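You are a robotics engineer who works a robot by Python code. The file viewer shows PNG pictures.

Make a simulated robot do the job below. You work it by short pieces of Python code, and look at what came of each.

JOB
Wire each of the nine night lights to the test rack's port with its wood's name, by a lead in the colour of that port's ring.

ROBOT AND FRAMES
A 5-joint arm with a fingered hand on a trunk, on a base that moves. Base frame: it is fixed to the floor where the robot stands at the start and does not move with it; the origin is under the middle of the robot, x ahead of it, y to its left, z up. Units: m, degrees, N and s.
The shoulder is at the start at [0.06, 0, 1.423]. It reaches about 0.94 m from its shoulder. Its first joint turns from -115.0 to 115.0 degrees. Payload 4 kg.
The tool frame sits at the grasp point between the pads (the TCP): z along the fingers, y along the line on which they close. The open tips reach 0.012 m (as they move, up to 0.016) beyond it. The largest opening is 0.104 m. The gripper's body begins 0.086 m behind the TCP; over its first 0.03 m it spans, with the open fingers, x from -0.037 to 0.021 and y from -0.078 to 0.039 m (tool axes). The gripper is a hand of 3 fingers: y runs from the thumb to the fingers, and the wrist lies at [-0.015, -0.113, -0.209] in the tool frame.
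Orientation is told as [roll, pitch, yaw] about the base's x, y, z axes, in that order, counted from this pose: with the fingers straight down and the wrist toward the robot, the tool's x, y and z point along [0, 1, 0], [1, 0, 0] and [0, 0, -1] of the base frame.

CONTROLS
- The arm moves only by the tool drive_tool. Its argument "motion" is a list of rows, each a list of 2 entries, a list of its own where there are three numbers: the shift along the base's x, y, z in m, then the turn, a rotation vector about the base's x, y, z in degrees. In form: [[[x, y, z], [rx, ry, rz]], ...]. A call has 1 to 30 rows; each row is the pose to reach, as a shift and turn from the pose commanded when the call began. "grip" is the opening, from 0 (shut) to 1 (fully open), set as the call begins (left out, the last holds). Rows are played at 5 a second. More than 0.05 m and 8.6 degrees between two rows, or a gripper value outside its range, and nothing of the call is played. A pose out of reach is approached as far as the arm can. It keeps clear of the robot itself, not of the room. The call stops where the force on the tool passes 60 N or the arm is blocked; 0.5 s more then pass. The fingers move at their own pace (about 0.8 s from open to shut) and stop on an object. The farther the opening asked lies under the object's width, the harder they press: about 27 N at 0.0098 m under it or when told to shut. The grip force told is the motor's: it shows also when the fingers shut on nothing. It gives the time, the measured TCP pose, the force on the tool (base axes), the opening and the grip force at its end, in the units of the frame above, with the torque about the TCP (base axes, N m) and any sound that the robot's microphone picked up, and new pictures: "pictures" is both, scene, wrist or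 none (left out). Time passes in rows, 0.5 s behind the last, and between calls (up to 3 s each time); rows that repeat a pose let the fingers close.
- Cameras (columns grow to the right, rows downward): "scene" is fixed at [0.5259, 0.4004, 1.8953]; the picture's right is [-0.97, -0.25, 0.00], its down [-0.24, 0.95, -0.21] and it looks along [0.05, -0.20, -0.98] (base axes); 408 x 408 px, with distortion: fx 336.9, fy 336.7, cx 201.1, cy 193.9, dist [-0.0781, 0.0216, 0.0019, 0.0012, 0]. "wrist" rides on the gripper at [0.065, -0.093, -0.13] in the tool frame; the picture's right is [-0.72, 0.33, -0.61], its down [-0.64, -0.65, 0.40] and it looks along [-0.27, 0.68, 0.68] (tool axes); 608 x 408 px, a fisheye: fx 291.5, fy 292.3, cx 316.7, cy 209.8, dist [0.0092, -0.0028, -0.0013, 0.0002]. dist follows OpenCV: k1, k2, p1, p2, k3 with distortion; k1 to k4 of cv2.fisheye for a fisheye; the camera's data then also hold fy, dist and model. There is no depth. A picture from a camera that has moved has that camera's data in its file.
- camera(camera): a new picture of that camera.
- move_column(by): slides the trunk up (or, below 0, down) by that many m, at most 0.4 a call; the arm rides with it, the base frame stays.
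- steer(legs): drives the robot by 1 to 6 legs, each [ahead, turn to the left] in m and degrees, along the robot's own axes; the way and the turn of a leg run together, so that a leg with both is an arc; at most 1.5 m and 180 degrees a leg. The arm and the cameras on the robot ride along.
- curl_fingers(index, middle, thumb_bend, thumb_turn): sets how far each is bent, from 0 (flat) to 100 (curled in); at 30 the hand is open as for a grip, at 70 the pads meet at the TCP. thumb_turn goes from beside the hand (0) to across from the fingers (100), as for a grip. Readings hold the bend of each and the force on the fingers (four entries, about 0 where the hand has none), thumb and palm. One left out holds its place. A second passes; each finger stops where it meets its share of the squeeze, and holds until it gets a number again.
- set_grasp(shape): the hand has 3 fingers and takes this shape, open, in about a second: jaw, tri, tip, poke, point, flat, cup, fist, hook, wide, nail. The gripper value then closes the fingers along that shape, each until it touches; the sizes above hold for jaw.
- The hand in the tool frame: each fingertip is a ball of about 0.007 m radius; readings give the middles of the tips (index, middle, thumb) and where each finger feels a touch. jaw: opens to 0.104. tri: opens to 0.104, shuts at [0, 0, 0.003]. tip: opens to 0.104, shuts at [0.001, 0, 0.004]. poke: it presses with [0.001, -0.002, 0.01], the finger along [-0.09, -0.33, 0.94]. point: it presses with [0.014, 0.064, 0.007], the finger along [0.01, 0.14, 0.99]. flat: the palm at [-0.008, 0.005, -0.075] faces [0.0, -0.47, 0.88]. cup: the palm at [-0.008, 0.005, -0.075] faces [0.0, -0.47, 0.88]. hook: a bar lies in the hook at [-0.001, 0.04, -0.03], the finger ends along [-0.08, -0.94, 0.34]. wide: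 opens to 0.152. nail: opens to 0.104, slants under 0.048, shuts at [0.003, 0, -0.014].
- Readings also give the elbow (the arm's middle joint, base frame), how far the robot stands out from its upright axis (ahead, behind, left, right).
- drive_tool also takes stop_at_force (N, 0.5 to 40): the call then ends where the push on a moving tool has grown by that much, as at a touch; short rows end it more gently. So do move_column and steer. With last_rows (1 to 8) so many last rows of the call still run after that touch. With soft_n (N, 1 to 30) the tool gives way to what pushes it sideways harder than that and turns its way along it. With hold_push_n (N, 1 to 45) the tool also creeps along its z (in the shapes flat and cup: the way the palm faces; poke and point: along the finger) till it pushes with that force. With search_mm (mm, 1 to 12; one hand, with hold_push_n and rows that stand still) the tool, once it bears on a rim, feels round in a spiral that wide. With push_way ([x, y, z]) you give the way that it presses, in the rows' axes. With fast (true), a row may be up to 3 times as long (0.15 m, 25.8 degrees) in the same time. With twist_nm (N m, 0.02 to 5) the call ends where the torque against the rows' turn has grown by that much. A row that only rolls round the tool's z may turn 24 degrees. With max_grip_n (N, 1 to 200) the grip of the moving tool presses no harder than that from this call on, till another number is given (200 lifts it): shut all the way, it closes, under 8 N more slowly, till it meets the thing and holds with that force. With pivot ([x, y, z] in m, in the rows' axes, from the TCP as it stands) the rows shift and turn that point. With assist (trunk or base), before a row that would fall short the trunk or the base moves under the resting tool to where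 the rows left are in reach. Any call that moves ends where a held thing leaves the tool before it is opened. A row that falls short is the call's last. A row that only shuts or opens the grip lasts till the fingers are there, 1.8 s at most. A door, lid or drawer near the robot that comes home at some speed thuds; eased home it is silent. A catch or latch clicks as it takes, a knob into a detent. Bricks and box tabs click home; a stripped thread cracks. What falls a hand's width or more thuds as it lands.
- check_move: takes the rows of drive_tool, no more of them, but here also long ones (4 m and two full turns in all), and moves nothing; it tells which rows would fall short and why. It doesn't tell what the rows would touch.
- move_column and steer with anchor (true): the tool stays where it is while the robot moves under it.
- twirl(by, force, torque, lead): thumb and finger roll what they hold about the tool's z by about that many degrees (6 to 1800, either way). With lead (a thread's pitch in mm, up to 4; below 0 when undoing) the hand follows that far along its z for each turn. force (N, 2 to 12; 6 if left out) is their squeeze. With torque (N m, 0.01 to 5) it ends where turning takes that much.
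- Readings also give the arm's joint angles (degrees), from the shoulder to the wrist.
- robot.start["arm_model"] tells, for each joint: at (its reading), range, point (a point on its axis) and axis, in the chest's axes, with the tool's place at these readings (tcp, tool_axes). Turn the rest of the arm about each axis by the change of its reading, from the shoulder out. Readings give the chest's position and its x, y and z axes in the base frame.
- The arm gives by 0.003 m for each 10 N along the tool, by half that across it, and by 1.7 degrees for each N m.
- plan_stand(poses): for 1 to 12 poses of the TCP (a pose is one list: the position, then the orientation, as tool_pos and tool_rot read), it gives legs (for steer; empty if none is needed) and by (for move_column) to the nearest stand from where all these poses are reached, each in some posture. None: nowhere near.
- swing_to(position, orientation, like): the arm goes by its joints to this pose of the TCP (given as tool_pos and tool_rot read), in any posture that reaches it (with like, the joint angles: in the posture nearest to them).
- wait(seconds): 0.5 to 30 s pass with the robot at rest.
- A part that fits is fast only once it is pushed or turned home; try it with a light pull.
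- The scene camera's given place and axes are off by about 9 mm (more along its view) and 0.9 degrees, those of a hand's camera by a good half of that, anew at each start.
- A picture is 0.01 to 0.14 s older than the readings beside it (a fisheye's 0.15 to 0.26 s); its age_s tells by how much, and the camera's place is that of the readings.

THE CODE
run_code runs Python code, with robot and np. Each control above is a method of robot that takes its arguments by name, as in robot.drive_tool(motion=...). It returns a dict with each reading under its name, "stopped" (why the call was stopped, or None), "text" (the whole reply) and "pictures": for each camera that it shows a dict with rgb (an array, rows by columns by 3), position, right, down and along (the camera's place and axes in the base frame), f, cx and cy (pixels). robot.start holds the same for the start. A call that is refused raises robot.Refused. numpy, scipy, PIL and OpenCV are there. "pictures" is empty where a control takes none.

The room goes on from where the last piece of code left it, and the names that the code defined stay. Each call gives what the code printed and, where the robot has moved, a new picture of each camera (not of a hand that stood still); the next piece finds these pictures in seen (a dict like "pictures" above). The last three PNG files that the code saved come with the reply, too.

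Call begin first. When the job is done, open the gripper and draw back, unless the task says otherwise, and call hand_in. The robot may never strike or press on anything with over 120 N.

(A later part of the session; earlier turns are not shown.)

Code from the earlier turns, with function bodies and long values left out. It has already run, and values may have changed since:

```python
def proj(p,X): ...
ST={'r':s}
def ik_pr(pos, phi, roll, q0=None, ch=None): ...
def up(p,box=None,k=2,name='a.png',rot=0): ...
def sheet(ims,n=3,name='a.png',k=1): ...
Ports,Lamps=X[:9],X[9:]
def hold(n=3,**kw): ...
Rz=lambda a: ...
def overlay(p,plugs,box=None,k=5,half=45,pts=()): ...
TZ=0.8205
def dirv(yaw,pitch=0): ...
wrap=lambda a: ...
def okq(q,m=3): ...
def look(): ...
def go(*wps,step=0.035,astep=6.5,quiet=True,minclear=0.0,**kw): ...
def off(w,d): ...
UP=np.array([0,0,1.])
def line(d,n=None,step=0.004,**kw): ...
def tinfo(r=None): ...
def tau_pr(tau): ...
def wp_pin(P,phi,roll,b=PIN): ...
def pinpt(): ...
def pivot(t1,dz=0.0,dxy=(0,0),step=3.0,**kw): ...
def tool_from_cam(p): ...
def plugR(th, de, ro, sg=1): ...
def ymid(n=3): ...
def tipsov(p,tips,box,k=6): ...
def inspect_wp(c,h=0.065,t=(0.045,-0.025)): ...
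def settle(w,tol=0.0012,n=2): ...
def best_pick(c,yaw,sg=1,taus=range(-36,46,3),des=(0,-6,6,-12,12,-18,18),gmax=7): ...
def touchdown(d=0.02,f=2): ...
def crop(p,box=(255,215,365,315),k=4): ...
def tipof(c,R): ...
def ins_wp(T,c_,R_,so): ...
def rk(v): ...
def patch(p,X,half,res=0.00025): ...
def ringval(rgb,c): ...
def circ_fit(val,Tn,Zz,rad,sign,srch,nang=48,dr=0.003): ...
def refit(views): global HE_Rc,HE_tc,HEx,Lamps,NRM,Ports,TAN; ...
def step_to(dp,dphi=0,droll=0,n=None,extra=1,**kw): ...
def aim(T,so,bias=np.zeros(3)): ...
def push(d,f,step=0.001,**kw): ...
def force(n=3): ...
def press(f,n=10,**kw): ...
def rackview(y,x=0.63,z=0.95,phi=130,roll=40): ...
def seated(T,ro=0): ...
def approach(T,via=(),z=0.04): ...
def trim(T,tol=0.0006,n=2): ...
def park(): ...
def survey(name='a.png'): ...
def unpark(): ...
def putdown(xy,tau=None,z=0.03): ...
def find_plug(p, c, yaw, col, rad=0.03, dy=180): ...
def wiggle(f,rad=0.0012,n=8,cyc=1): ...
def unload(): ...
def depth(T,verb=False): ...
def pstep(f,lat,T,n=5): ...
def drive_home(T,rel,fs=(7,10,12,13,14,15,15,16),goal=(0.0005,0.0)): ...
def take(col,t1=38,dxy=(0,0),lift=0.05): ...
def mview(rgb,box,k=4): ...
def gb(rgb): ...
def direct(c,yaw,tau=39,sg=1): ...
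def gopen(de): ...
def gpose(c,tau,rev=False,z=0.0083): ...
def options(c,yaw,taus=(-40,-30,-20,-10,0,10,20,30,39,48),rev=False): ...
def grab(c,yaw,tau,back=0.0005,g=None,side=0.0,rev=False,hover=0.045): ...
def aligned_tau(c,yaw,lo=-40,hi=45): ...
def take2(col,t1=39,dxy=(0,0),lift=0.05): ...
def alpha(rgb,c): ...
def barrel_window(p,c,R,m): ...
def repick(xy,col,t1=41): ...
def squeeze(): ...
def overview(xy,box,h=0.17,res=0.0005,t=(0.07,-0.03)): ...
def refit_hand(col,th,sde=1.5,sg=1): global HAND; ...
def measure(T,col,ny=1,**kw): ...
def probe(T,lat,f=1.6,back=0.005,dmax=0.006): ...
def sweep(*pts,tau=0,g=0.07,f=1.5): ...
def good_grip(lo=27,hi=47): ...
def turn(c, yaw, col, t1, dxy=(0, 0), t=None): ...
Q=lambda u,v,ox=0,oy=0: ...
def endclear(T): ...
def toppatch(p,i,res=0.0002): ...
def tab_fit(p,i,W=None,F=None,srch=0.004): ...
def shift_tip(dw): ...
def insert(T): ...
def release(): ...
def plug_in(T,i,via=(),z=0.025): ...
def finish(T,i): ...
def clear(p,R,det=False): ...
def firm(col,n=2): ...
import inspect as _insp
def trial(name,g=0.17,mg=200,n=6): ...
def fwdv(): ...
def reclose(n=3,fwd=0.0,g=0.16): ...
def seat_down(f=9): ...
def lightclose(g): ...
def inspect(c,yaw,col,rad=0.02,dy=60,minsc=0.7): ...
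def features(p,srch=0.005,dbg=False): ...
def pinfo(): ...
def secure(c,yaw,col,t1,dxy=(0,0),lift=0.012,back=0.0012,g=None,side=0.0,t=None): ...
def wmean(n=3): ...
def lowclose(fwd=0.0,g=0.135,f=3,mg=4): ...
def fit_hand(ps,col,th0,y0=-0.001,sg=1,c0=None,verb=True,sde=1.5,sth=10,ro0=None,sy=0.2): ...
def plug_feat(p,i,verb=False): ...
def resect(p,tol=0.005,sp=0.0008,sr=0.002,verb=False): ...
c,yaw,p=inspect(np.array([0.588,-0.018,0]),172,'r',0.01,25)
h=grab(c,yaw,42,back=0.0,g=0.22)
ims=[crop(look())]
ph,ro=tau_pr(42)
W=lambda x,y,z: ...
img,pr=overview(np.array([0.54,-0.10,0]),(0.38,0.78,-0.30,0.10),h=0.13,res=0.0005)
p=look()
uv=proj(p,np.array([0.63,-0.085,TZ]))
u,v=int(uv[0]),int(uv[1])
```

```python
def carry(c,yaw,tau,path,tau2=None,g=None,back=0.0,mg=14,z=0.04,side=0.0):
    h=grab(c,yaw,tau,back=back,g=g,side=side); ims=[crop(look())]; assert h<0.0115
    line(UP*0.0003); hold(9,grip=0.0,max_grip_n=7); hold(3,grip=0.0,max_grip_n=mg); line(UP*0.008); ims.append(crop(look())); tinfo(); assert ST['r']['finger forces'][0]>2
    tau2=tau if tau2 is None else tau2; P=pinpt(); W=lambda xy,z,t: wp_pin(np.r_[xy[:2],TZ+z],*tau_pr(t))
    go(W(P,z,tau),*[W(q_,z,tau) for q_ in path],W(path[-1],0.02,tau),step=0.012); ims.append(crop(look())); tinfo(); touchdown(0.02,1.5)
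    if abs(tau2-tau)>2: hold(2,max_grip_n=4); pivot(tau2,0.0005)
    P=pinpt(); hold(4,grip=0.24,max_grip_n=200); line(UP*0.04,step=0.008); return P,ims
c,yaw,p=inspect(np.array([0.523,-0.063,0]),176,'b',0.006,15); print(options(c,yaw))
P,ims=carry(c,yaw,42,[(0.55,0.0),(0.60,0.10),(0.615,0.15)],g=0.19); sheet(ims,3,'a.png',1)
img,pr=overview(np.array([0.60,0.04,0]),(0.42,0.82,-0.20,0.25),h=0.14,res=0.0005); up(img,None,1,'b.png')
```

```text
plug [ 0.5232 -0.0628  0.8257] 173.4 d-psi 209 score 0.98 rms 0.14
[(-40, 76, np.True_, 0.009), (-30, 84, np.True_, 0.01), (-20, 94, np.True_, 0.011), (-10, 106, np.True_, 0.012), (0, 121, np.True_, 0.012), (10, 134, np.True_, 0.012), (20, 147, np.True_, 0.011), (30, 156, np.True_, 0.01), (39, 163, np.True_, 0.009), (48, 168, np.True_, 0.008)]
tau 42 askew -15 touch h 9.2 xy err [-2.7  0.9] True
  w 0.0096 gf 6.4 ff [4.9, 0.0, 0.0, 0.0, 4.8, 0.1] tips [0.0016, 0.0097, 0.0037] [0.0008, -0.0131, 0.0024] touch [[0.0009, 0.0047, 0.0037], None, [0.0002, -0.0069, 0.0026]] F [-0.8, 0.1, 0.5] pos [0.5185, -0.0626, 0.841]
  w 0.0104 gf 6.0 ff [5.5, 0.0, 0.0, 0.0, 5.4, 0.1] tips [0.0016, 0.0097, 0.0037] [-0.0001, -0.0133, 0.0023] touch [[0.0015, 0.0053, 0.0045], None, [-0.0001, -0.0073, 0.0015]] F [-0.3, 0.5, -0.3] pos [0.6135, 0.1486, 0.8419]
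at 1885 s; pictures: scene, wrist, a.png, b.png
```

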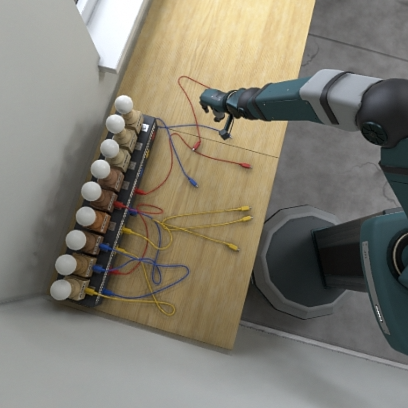

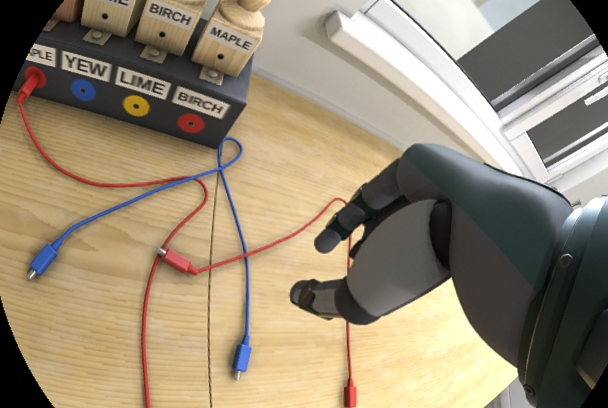

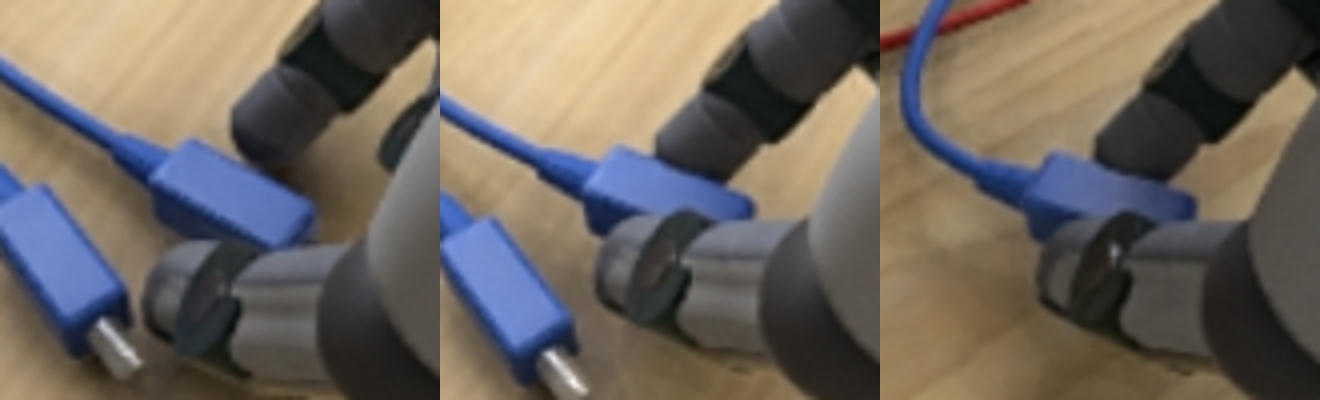

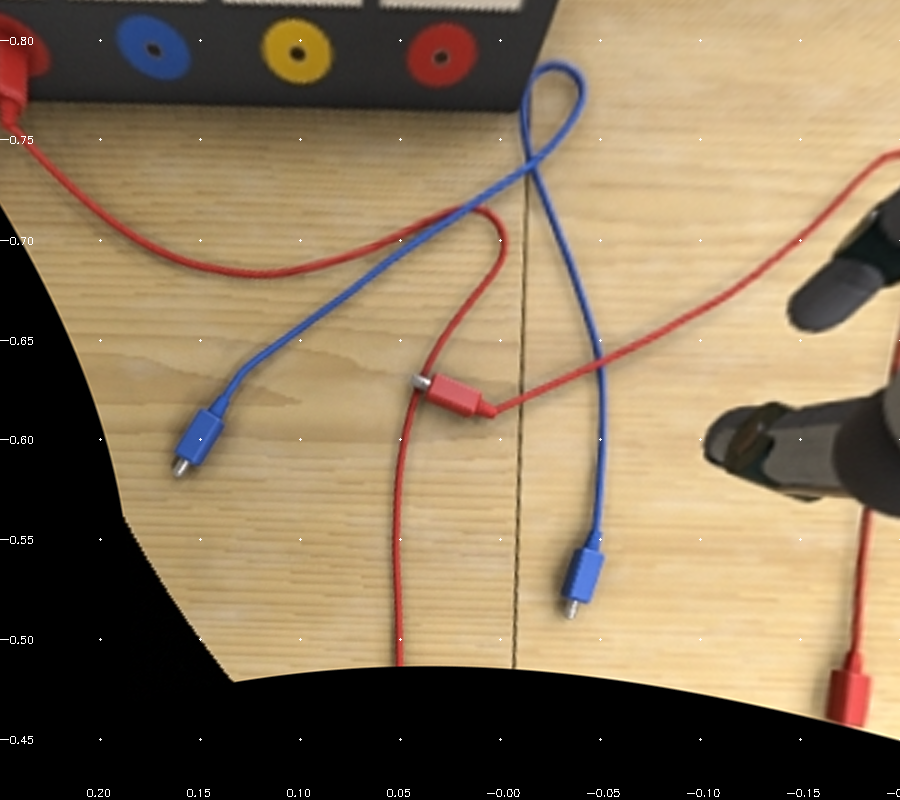

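```python
c,yaw,p=inspect(np.array([0.602,0.150,0]),148,'b',0.01,25); print(options(c,yaw))
h=grab(c,yaw,-38,back=-0.001); assert h<0.0112; ims=[crop(look())]
line(UP*0.0003); hold(9,grip=0.0,max_grip_n=6); tinfo(); ims.append(crop(look())); hold(2,grip=0.0,max_grip_n=4)
pivot(-10,0.0004,(0.0,0.012)); tinfo(); ims.append(crop(look()))
pivot(12,0.0,(0.012,0.012)); tinfo(); ims.append(crop(look()))
pivot(36,0.0,(0.018,0.008)); tinfo(); ims.append(refit_hand('b',32))
sheet(ims,3,'a.png',1)
```

```text
plug [0.6005 0.1485 0.8257] 148.0 d-psi 161 score 0.98 rms 0.12
[(-40, 28, np.True_, 0.009), (-30, 36, np.True_, 0.01), (-20, 46, np.True_, 0.011), (-10, 58, np.True_, 0.012), (0, 72, np.True_, 0.012), (10, 86, np.True_, 0.012), (20, 99, np.True_, 0.011), (30, 108, np.True_, 0.01), (39, 115, np.True_, 0.009), (48, 120, np.True_, 0.008)]
tau -38 askew 30 touch h 8.8 xy err [-0.7  0.2] True
  w 0.0068 gf 5.9 ff [5.9, 0.0, 0.0, 0.0, 5.9, 0.0] tips [0.0009, 0.0098, 0.0043] [0.001, -0.0133, 0.0036] touch [[-0.0003, 0.0057, 0.0052], None, [0.0004, -0.007, 0.0022]] F [0.5, -1.4, 0.1] pos [0.5997, 0.1507, 0.8328]
  w 0.0063 gf 4.0 ff [3.3, 0.0, 0.0, 0.0, 3.0, 0.0] tips [0.001, 0.0083, 0.0037] [0.0, -0.0109, 0.0021] touch [[-0.0004, 0.0045, 0.0042], None, [-0.0009, -0.0091, 0.0014]] F [0.1, -0.7, 0.0] pos [0.5993, 0.1628, 0.8339]
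  w 0.0055 gf 4.1 ff [3.4, 0.1, 0.0, 0.0, 3.3, 0.0] tips [0.0009, 0.008, 0.0042] [-0.0009, -0.0116, 0.0031] touch [[-0.0003, 0.0029, 0.0034], None, [0.0009, -0.0089, 0.0032]] F [0.0, -0.6, -0.4] pos [0.6111, 0.1725, 0.8343]
  w 0.0055 gf 4.0 ff [3.3, 0.0, 0.1, 0.1, 3.1, 0.1] tips [0.0009, 0.008, 0.0042] [0.0008, -0.0122, 0.0033] touch [[-0.0002, 0.003, 0.0037], None, [0.0007, -0.0091, 0.0025]] F [-0.4, -0.4, 0.1] pos [0.629, 0.1803, 0.8329]
in hand th,de,ro [39.7 -1.9 -0.7] tip [15.9 -3.9 18.9] pinch fwd/up [-0.4 -1.7] rms 0.138 barrel
at 1910 s; pictures: scene, wrist, a.png
```

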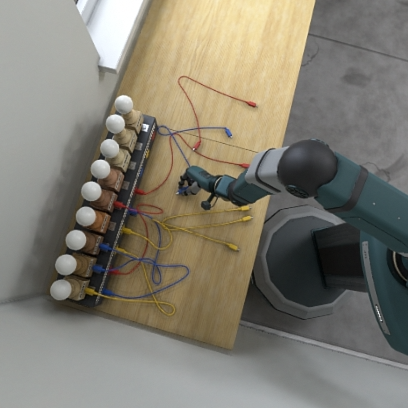

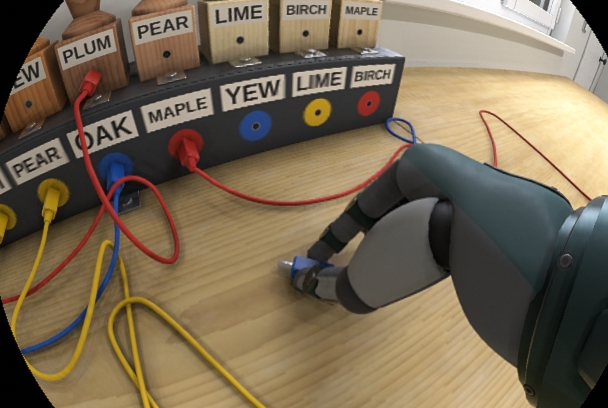

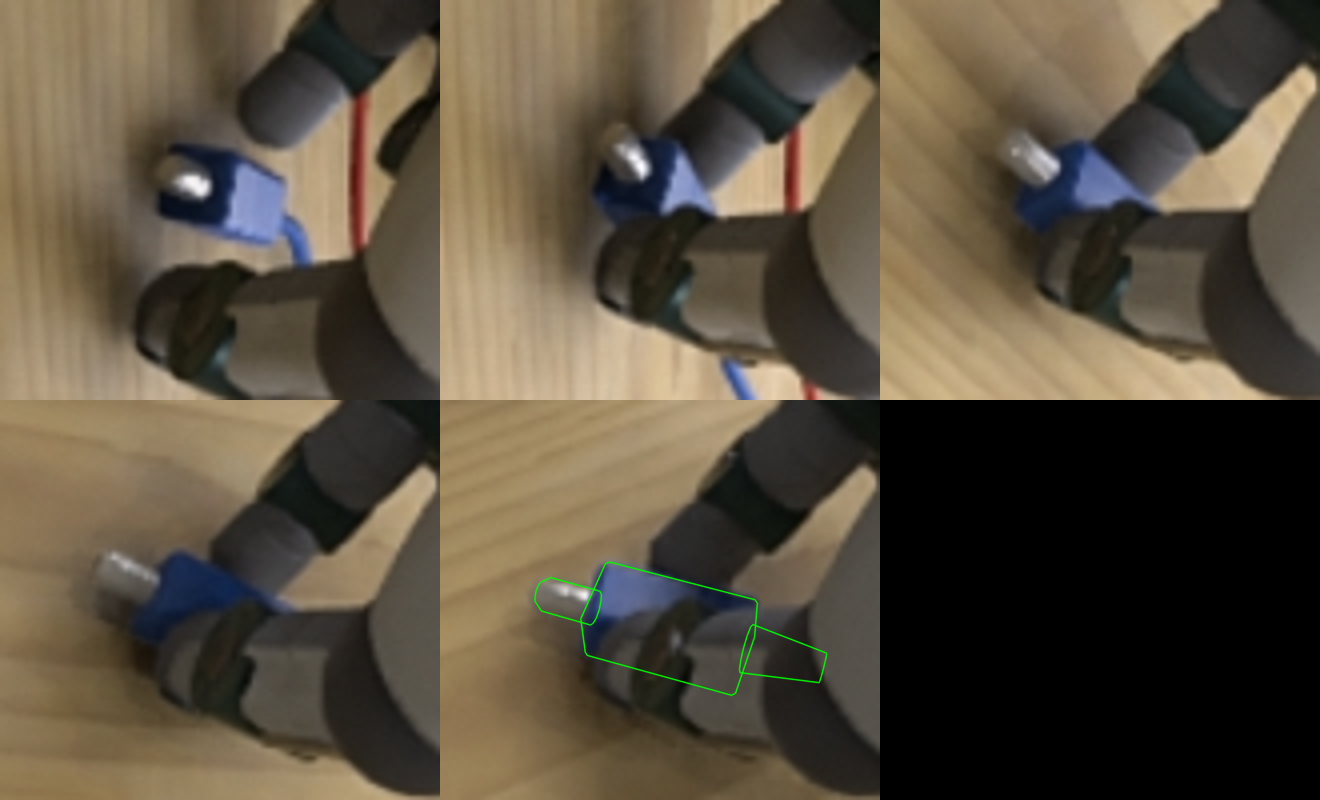

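```python
hold(3,grip=0.135,max_grip_n=200); touchdown(0.004,1.5); ims=[crop(look())]
hold(7,grip=0.0,max_grip_n=8); tinfo(); line(UP*0.0005); hold(4,grip=0.0,max_grip_n=16); tinfo(); ims.append(refit_hand('b',36)); print(wmean())
sheet(ims,3,'a.png',1)
```

```text
w 0.011 gf 2.8 ff [2.6, 0.1, 0.0, 0.0, 2.5, 0.0] tips [0.0015, 0.0097, 0.0026] [0.0006, -0.0112, 0.0022] touch [[0.0001, 0.004, 0.0029], None, [0.0014, -0.0079, 0.0033]] F [0.1, -0.2, 0.6] pos [0.6266, 0.1798, 0.8323]
  w 0.0068 gf 7.5 ff [5.6, 0.0, 0.0, 0.0, 5.7, 0.1] tips [0.0006, 0.0097, 0.0042] [0.0013, -0.0091, 0.0037] touch [[0.0005, 0.0043, 0.0022], None, [0.0009, -0.0078, 0.0028]] F [0.4, 0.1, -0.1] pos [0.6272, 0.1794, 0.8318]
in hand th,de,ro [47.  -5.7 -0.6] tip [13.8 -3.7 22.6] pinch fwd/up [-1.9 -3. ] rms 0.142 barrel
(np.float64(18.8), 0.0068)
at 1918 s; pictures: scene, wrist, a.png
```

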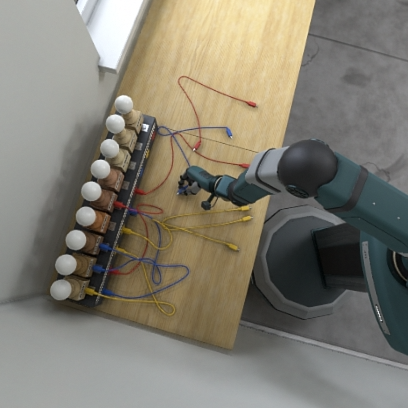

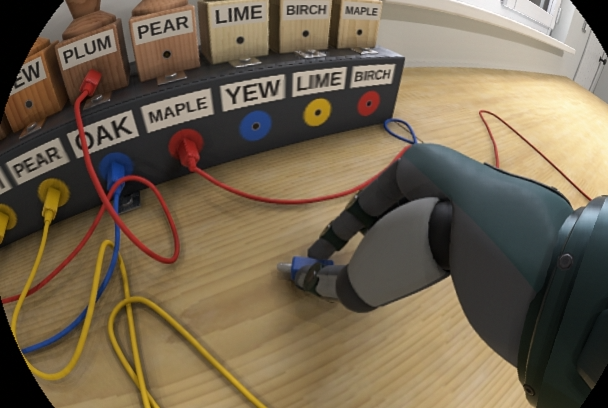

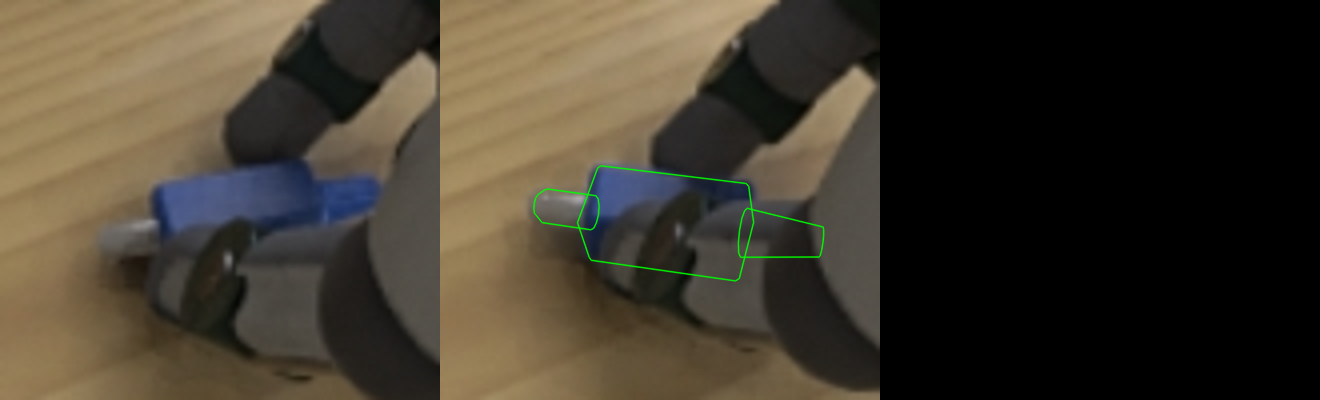

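```python
line(fwdv()*0.02,step=0.004); touchdown(0.004,1.5); P=pinpt(); hold(4,grip=0.26,max_grip_n=200); line(UP*0.035,step=0.008)
c,yaw,p=inspect(P,70,'b',0.03,70); print(options(c,yaw)); up(p,None,2,'a.png')
```

```text
plug [0.6484 0.1957 0.8257] 73.8 d-psi 81 score 0.99 rms 0.13
[(-40, -51, np.True_, 0.009), (-30, -44, np.True_, 0.01), (-20, -34, np.True_, 0.011), (-10, -21, np.True_, 0.012), (0, -7, np.True_, 0.012), (10, 7, np.True_, 0.012), (20, 19, np.True_, 0.011), (30, 28, np.True_, 0.01), (39, 35, np.True_, 0.009), (48, 40, np.True_, 0.008)]
at 1927 s; pictures: scene, wrist, a.png
```

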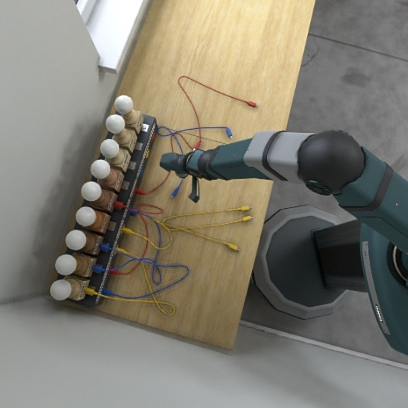

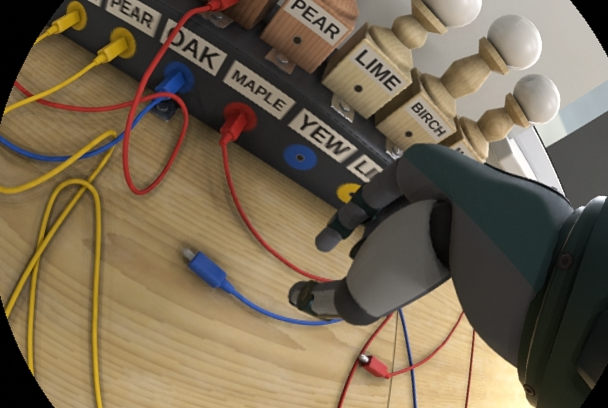

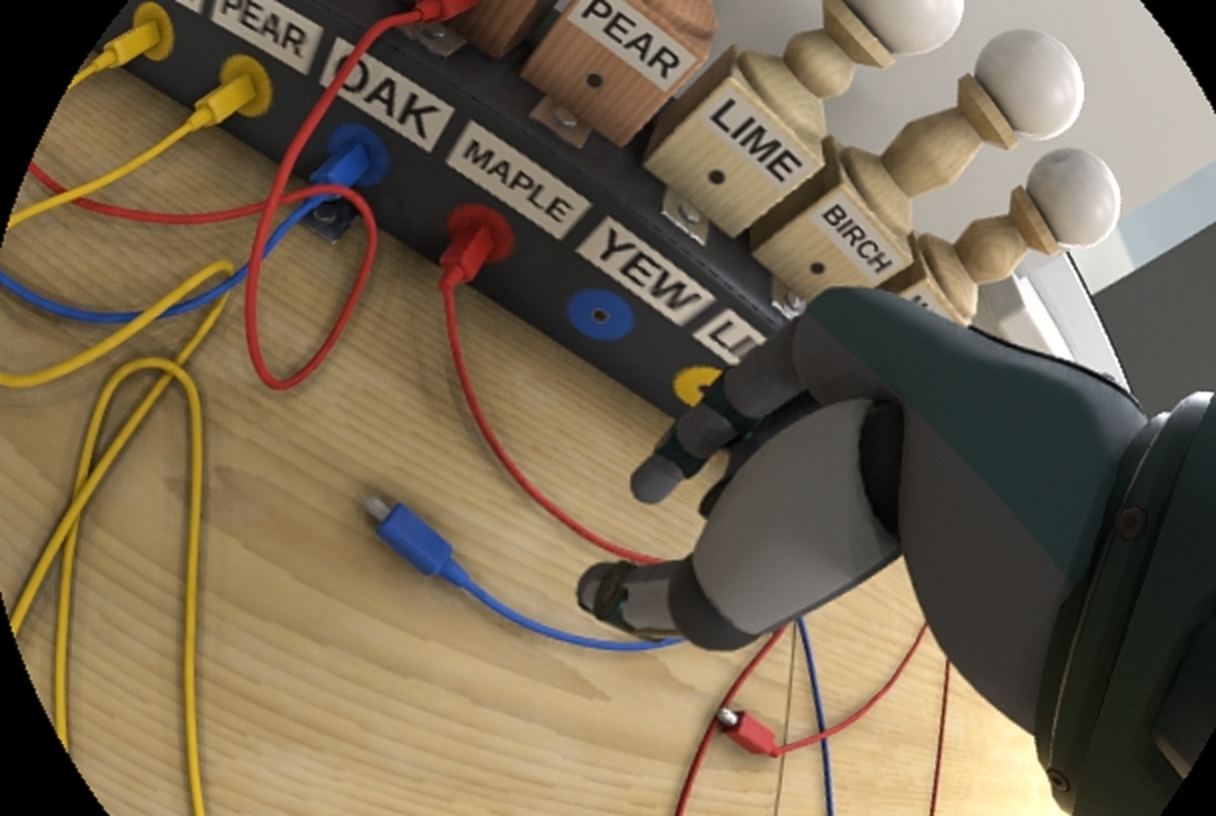

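```python
ims=secure(c,yaw,'b',32,dxy=(0.006,0.006),back=0.0005); print(wmean()); endclear(Ports[6]); sheet(ims,3,'a.png',1)
```

```text
tau 5.179646123770959 askew 0 touch h 7.6 xy err [ 1. -1.] True
light 0.0085 4.2 4.9
in hand th,de,ro [32.7 -0.5 -0.4] tip [19.4 -0.2 17.5] pinch fwd/up [-2.1 -1.3] rms 0.117 barrel
  w 0.0064 gf 27.2 ff [25.1, 0.0, 0.0, 0.0, 25.1, 0.0] tips [0.0012, 0.0096, 0.0042] [0.0, -0.0112, 0.0025] touch [[0.0004, 0.0059, 0.0029], None, [0.0012, -0.0066, 0.0035]] F [0.0, 0.2, 1.2] pos [0.652, 0.1975, 0.8316]
in hand th,de,ro [29.   0.3 -1.4] tip [19.7  0.2 16.2] pinch fwd/up [-1.6 -1.5] rms 0.136 barrel
gf 26.9
(np.float64(20.8), 0.0064)
[36. 76. 64. 17. 97.] {'table': (0.0193, 0), 'rack': (0.0113, 0), 'lamps': (0.0418, 13), 'bulbs': (0.0355, 13), 'wall': (0.4288, 12), 'plugs': (0.0462, 5)}
at 1944 s; pictures: scene, wrist, a.png
```

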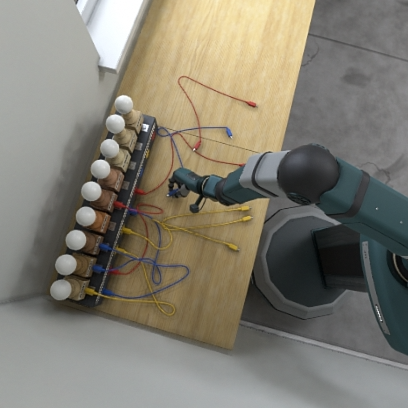

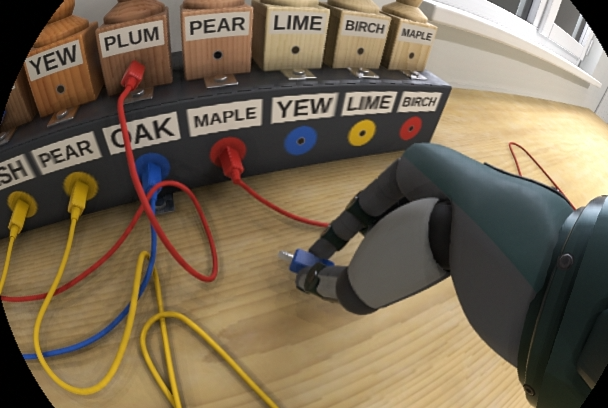

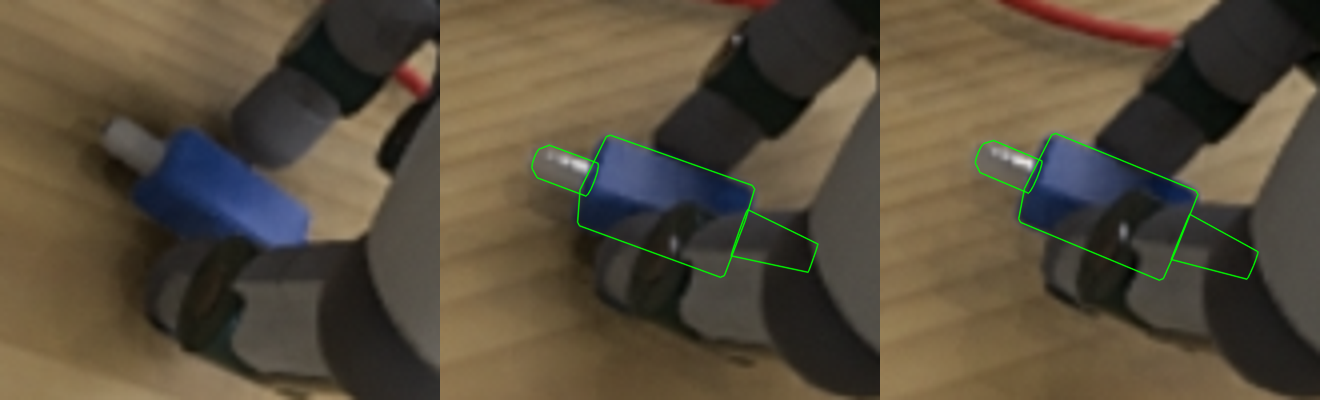

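```python
line(UP*0.03,step=0.008); i0=refit_hand('b',29)
ok,ims=plug_in(Ports[6],6,via=[(np.array([0.64,0.17,0.89]),142,75)],z=0.02); sheet([i0]+ims,3,'a.png',1)
```

```text
in hand th,de,ro [28.5 -0.2 -1.4] tip [19.8 -0.1 15.7] pinch fwd/up [-1.5 -1.3] rms 0.129 barrel
[36. 76. 63. 18. 97.] {'table': (0.019, 0), 'rack': (0.0114, 0), 'lamps': (0.0393, 13), 'bulbs': (0.0332, 13), 'wall': (0.4292, 12), 'plugs': (0.0462, 5)}
F [-0.5 -1.  -0.3]
th,de [30.2 -0.3] tip rel [-14.1  -0.7   1.1] dir [ 0.9 -1. ] feat 11 shift 1.5
th,de [30.1 -0. ] tip rel [-4.7 -0.3  0.6] dir [-0.3 -0.1] feat 11 shift 1.8
probe [0.  0.3] -> [ 1.7 -1.2  0.2] stop tips 0.0015 0.0009
 p 5 rel [ 3.  -0.4  0.5] F [-3.4 -1.8 -2. ] tx 0.0015 0.0009  
 p 8 rel [3.8 1.2 0.2] F [-7.4 -2.2 -3.3] tx 0.0015 0.0004  
 p 10 rel [ 4.8  1.  -0. ] F [-8.4 -2.2 -1. ] tx 0.0015 0.0004  
 p 12 rel [5.4 0.9 0.1] F [-11.4  -1.9  -1.1] tx 0.0015 0.0008  
 p 13 rel [6.5 0.4 0.2] F [-11.4  -2.7  -0.5] tx 0.0015 0.0008  
 p 14 rel [9.9 0.3 0.6] F [-10.1  -2.2  -0.8] tx 0.0015 0.0008  snap
 p 13 rel [10.2  0.2  0.5] F [-12.8  -3.1  -0.3] tx 0.0015 0.0008  
unloaded [-0.3 -0.2  0.2]
OK True
at 1986 s; pictures: scene, wrist, a.png
```

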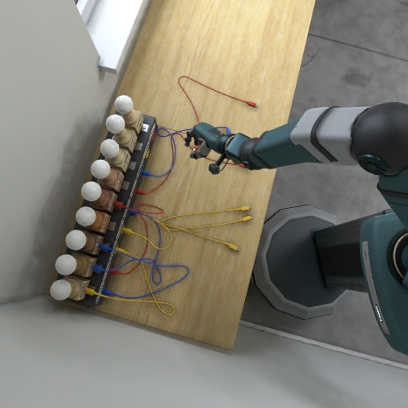

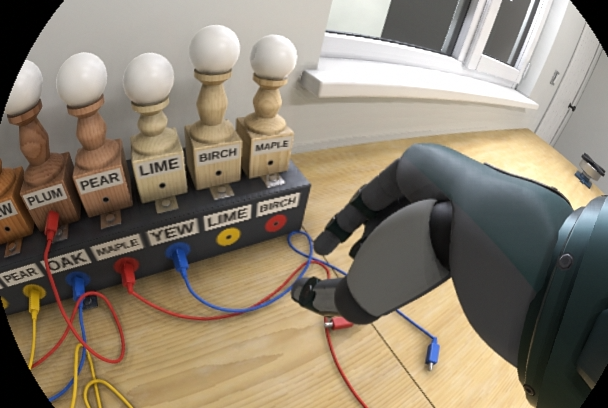

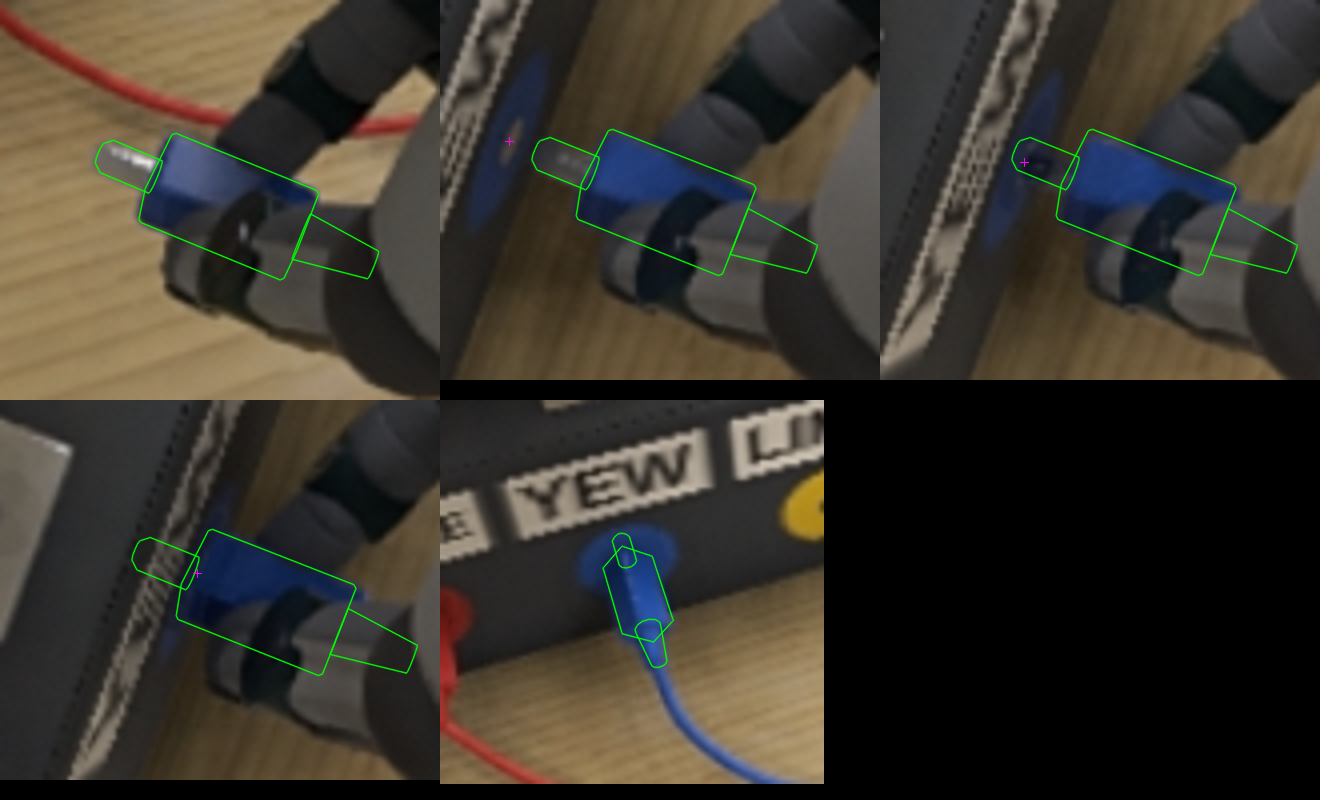

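```python
ps=survey('a.png'); unpark()
img,pr=overview(np.array([0.52,0.22,0]),(0.36,0.78,0.05,0.45),h=0.15,res=0.0005); up(img,None,1,'b.png')
go(inspect_wp(np.array([0.60,0.27,0]),h=0.06)); p=look(); up(p,(60,100,360,400),3,'c.png')
```

```text
at 1997 s; pictures: scene, wrist, a.png, b.png, c.png
```

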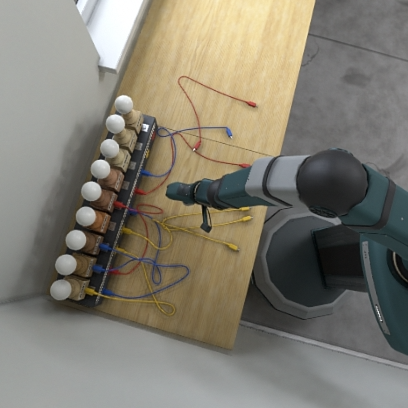

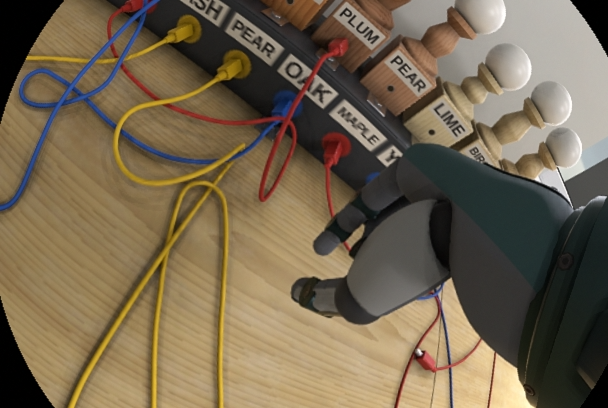

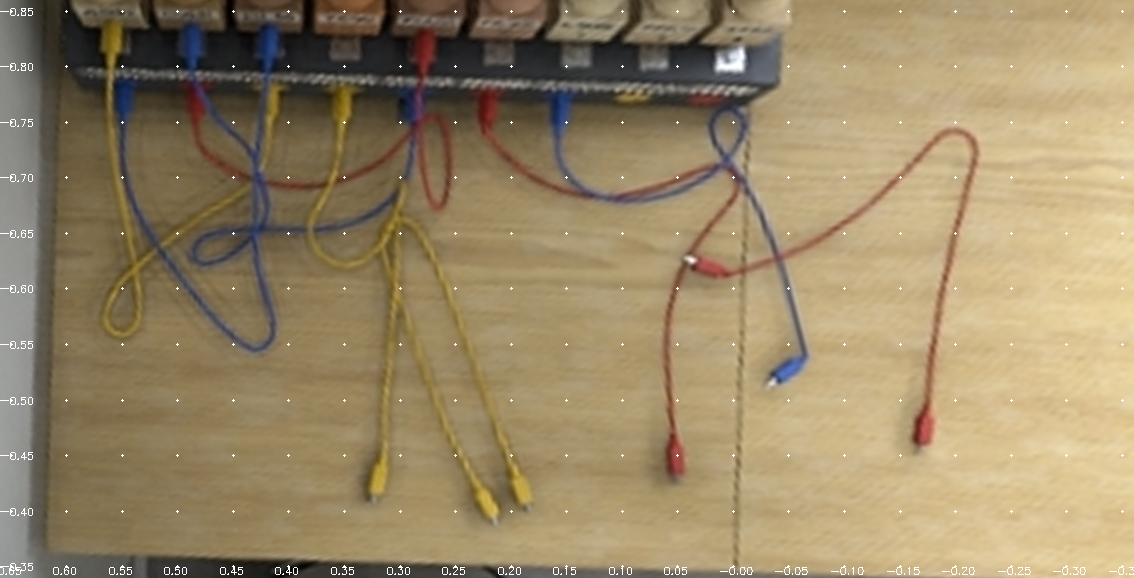

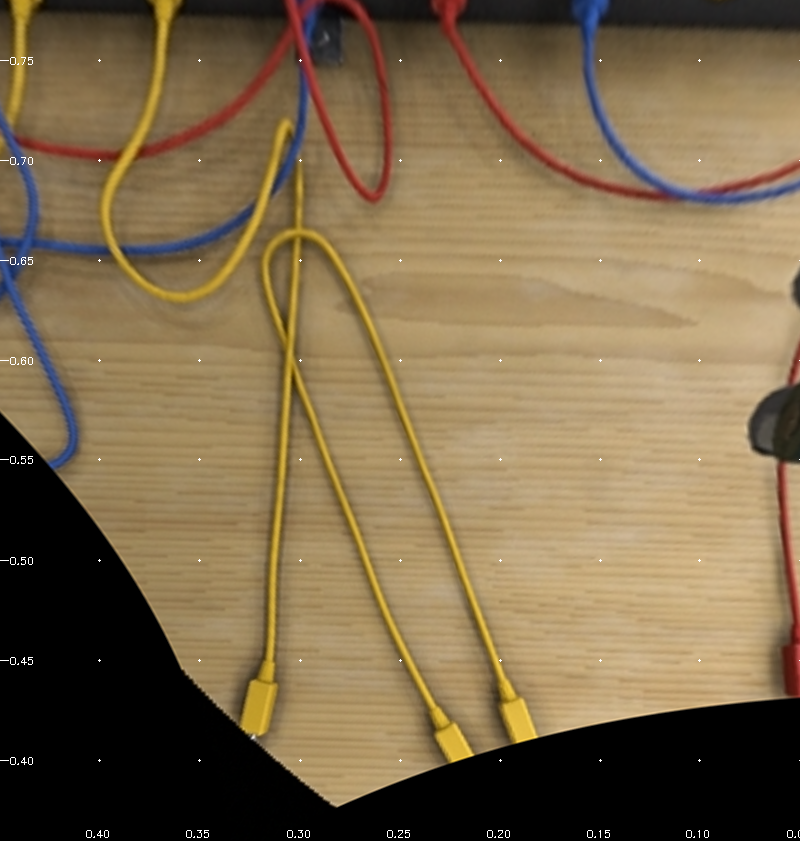

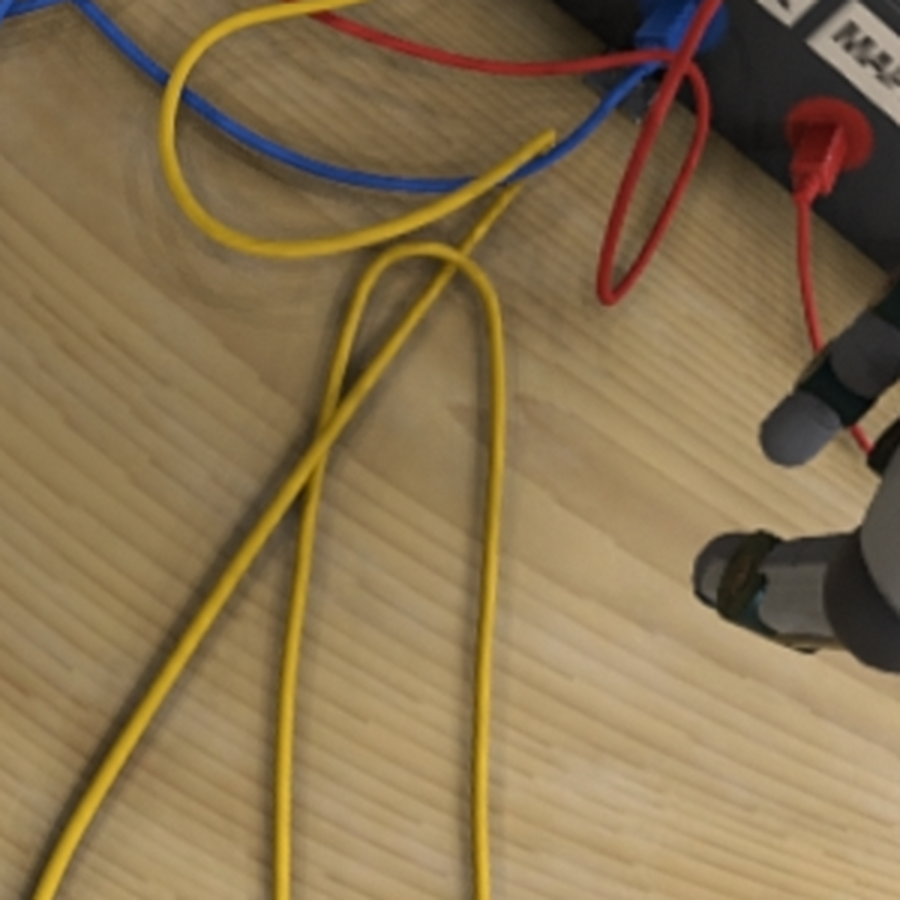

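```python
for c_,y_ in (((0.42,0.193),201),((0.408,0.224),210),((0.43,0.32),172),((0.447,0.053),182)):
    c_=np.r_[c_,0]; print(c_)
    for t in (0,10,20,30,36,42):
        w,q,h,ok,R=gpose(c_,t,True); print('  ',t,round(wrap(y_-h)),ok,q.round(),round(float(clear(w[0],R)),3))
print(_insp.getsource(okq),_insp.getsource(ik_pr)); print([(j.get('range')) for j in robot.start['arm_model']['joints']] if isinstance(robot.start['arm_model'],dict) and 'joints' in robot.start['arm_model'] else robot.start['arm_model'])
```

```text
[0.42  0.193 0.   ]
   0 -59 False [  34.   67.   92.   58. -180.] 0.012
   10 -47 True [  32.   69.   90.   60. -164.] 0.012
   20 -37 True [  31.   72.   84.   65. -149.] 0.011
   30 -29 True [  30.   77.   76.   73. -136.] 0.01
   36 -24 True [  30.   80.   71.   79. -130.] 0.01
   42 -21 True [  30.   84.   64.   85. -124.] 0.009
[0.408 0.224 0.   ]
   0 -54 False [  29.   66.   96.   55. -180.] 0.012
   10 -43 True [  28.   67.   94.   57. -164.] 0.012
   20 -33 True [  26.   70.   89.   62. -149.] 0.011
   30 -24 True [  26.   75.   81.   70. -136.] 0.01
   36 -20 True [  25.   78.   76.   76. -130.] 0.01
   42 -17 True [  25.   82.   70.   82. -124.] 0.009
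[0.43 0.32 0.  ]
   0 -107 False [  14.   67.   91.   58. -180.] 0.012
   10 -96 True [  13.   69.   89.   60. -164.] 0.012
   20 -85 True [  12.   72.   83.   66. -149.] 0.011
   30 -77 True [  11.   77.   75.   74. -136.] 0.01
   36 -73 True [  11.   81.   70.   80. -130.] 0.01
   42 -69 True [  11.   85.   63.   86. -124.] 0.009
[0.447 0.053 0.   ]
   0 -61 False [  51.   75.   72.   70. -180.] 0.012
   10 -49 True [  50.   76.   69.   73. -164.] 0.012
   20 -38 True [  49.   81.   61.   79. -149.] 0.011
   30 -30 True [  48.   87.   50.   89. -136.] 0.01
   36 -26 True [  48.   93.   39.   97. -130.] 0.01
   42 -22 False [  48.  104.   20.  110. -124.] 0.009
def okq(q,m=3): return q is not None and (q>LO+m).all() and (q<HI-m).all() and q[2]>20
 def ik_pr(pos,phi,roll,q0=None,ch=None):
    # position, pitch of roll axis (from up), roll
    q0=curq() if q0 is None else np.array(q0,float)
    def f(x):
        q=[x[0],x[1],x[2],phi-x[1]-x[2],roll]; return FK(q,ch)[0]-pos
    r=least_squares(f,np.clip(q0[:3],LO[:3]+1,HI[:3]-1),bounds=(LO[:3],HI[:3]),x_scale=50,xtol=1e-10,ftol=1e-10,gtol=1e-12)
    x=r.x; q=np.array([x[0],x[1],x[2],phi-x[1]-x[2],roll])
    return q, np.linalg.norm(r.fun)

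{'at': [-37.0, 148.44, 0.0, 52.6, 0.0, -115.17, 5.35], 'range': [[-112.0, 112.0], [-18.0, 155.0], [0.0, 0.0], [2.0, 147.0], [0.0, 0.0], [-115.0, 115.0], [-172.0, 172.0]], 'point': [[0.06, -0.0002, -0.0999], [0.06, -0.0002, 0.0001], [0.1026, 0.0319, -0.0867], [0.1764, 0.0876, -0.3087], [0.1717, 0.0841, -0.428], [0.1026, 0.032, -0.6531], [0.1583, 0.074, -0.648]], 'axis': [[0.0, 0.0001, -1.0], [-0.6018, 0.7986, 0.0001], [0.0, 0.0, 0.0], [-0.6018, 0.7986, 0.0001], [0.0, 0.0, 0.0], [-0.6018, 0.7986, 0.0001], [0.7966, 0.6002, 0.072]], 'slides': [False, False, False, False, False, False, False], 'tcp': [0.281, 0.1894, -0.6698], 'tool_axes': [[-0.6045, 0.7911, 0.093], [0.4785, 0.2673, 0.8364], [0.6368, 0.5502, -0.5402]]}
at 1997 s; pictures: none, as the robot has not moved
```

```python
c,yaw,p=inspect(np.array([0.42,0.193,0]),201,'y',0.008,15)
w,q,h,ok,R=gpose(c,36,True); print(w,q,h,ok)
go((np.array([0.44,0.19,0.93]),160,-30),(np.array([0.43,0.19,0.92]),195,-90),off(w,UP*0.06),grip=0.21); p=look(); tinfo(); up(p,None,1.5,'a.png')
```

```text
plug [0.4187 0.192  0.8257] 199.7 d-psi 212 score 0.97 rms 0.09
(array([0.4202, 0.1934, 0.8316]), np.float64(229.75322852406748), np.float64(-129.6380846545568)) [  30.3664   80.0604   70.997    78.6958 -129.6381] -134.73723356533756 True
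  w 0.022 gf 0.0 ff [0.0, 0.1, 0.1, 0.0, 0.0, 0.0] tips [-0.0003, 0.0178, 0.0036] [0.0006, -0.0187, 0.0035] touch None F [-0.2, -0.6, 0.2] pos [0.4197, 0.192, 0.8905]
at 2006 s; pictures: scene, wrist, a.png
```

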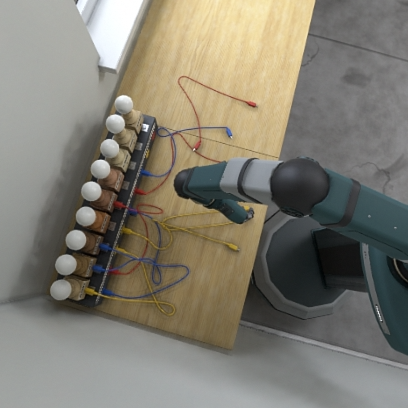

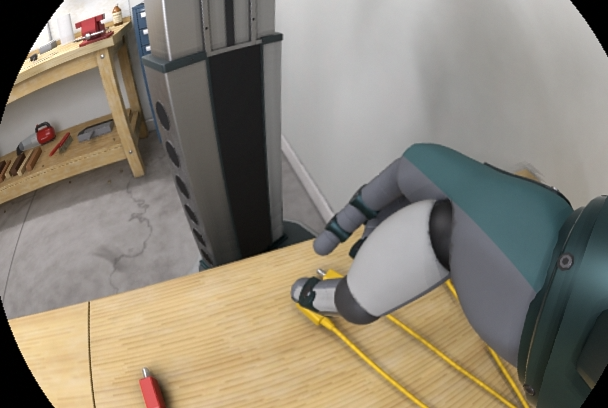

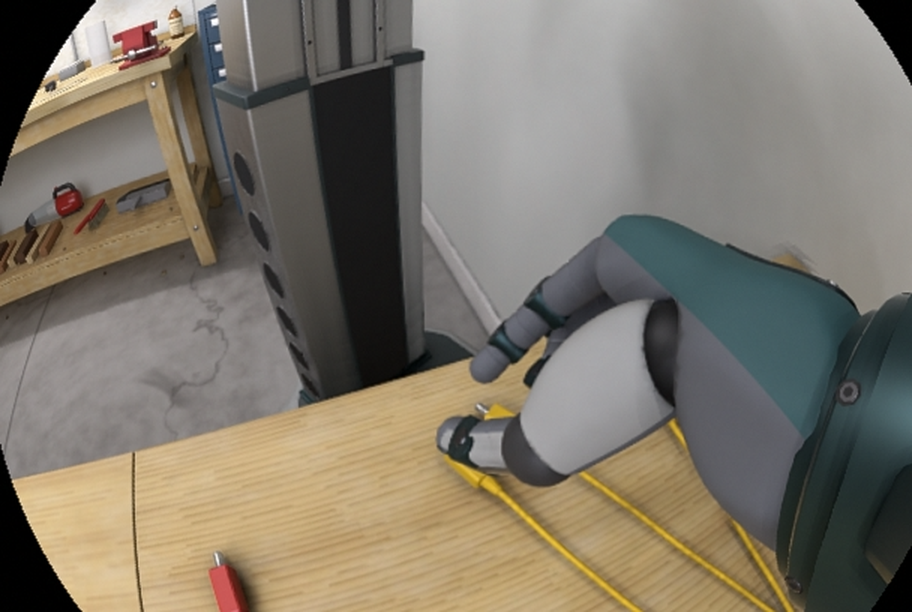

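```python
cc=c-dirv(yaw)*0.001+dirv(yaw+90)*0.002; w,q,h,ok,R=gpose(cc,36,True)
go(off(w,UP*0.016)); settle(off(w,UP*0.016)); p=look()
up(overlay(p,[(np.r_[c[:2],TZ+0.0052],Rz(yaw))],(245,215,385,335),6),None,1,'a.png')
```

```text
at 2010 s; pictures: scene, wrist, a.png
```

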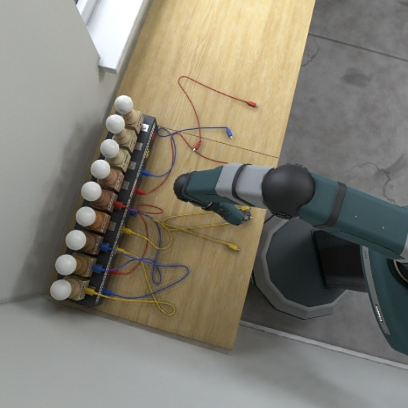

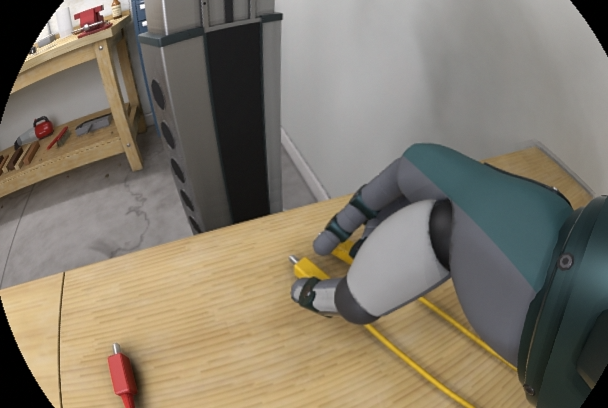

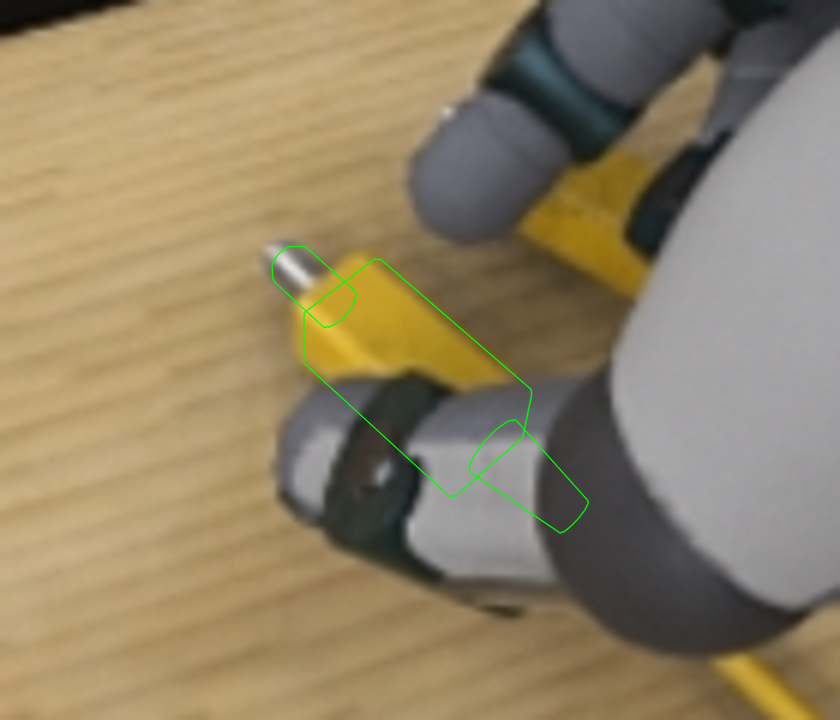

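```python
r=touchdown(0.022); print('h',(pinpt()[2]-TZ)*1e3,r['stopped']); ims=[crop(look())]
hold(8,grip=0.0,max_grip_n=6); tinfo(); ims.append(refit_hand('y',34)); hold(5,grip=0.0,max_grip_n=200); tinfo()
line(UP*0.012,step=0.004); ims.append(refit_hand('y',34)); print(wmean()); sheet(ims,3,'a.png',1)
```

```text
h 8.572039713592105 stopped in row 9: the force on the tool changed by as much as was asked; the commanded pose now lies on the row's line, as far along as the tool got
  w 0.0107 gf 3.2 ff [2.5, 0.1, 0.1, 0.1, 3.2, 0.0] tips [0.0013, 0.0113, 0.0035] [0.0, -0.013, 0.0031] touch [[0.0012, 0.006, 0.0055], None, [-0.0022, -0.0086, 0.0043]] F [-0.6, 0.4, 0.6] pos [0.4203, 0.1928, 0.8316]
in hand th,de,ro [31.3  7.5 -2.9] tip [18.1  1.4 15.7] pinch fwd/up [-0.1 -0.9] rms 0.182 barrel
  w 0.0075 gf 12.4 ff [11.1, 0.0, 0.1, 0.0, 11.5, 0.0] tips [0.0009, 0.0094, 0.0041] [0.0002, -0.0123, 0.003] touch [[0.0016, 0.0062, 0.0039], None, [0.0004, -0.006, 0.0021]] F [0.3, -0.6, 0.1] pos [0.4203, 0.1927, 0.8315]
in hand th,de,ro [33.2  4.7 -2.5] tip [17.3  1.6 18.7] pinch fwd/up [-1.1 -3.2] rms 0.143 barrel
(np.float64(21.7), 0.0075)
at 2021 s; pictures: scene, wrist, a.png
```

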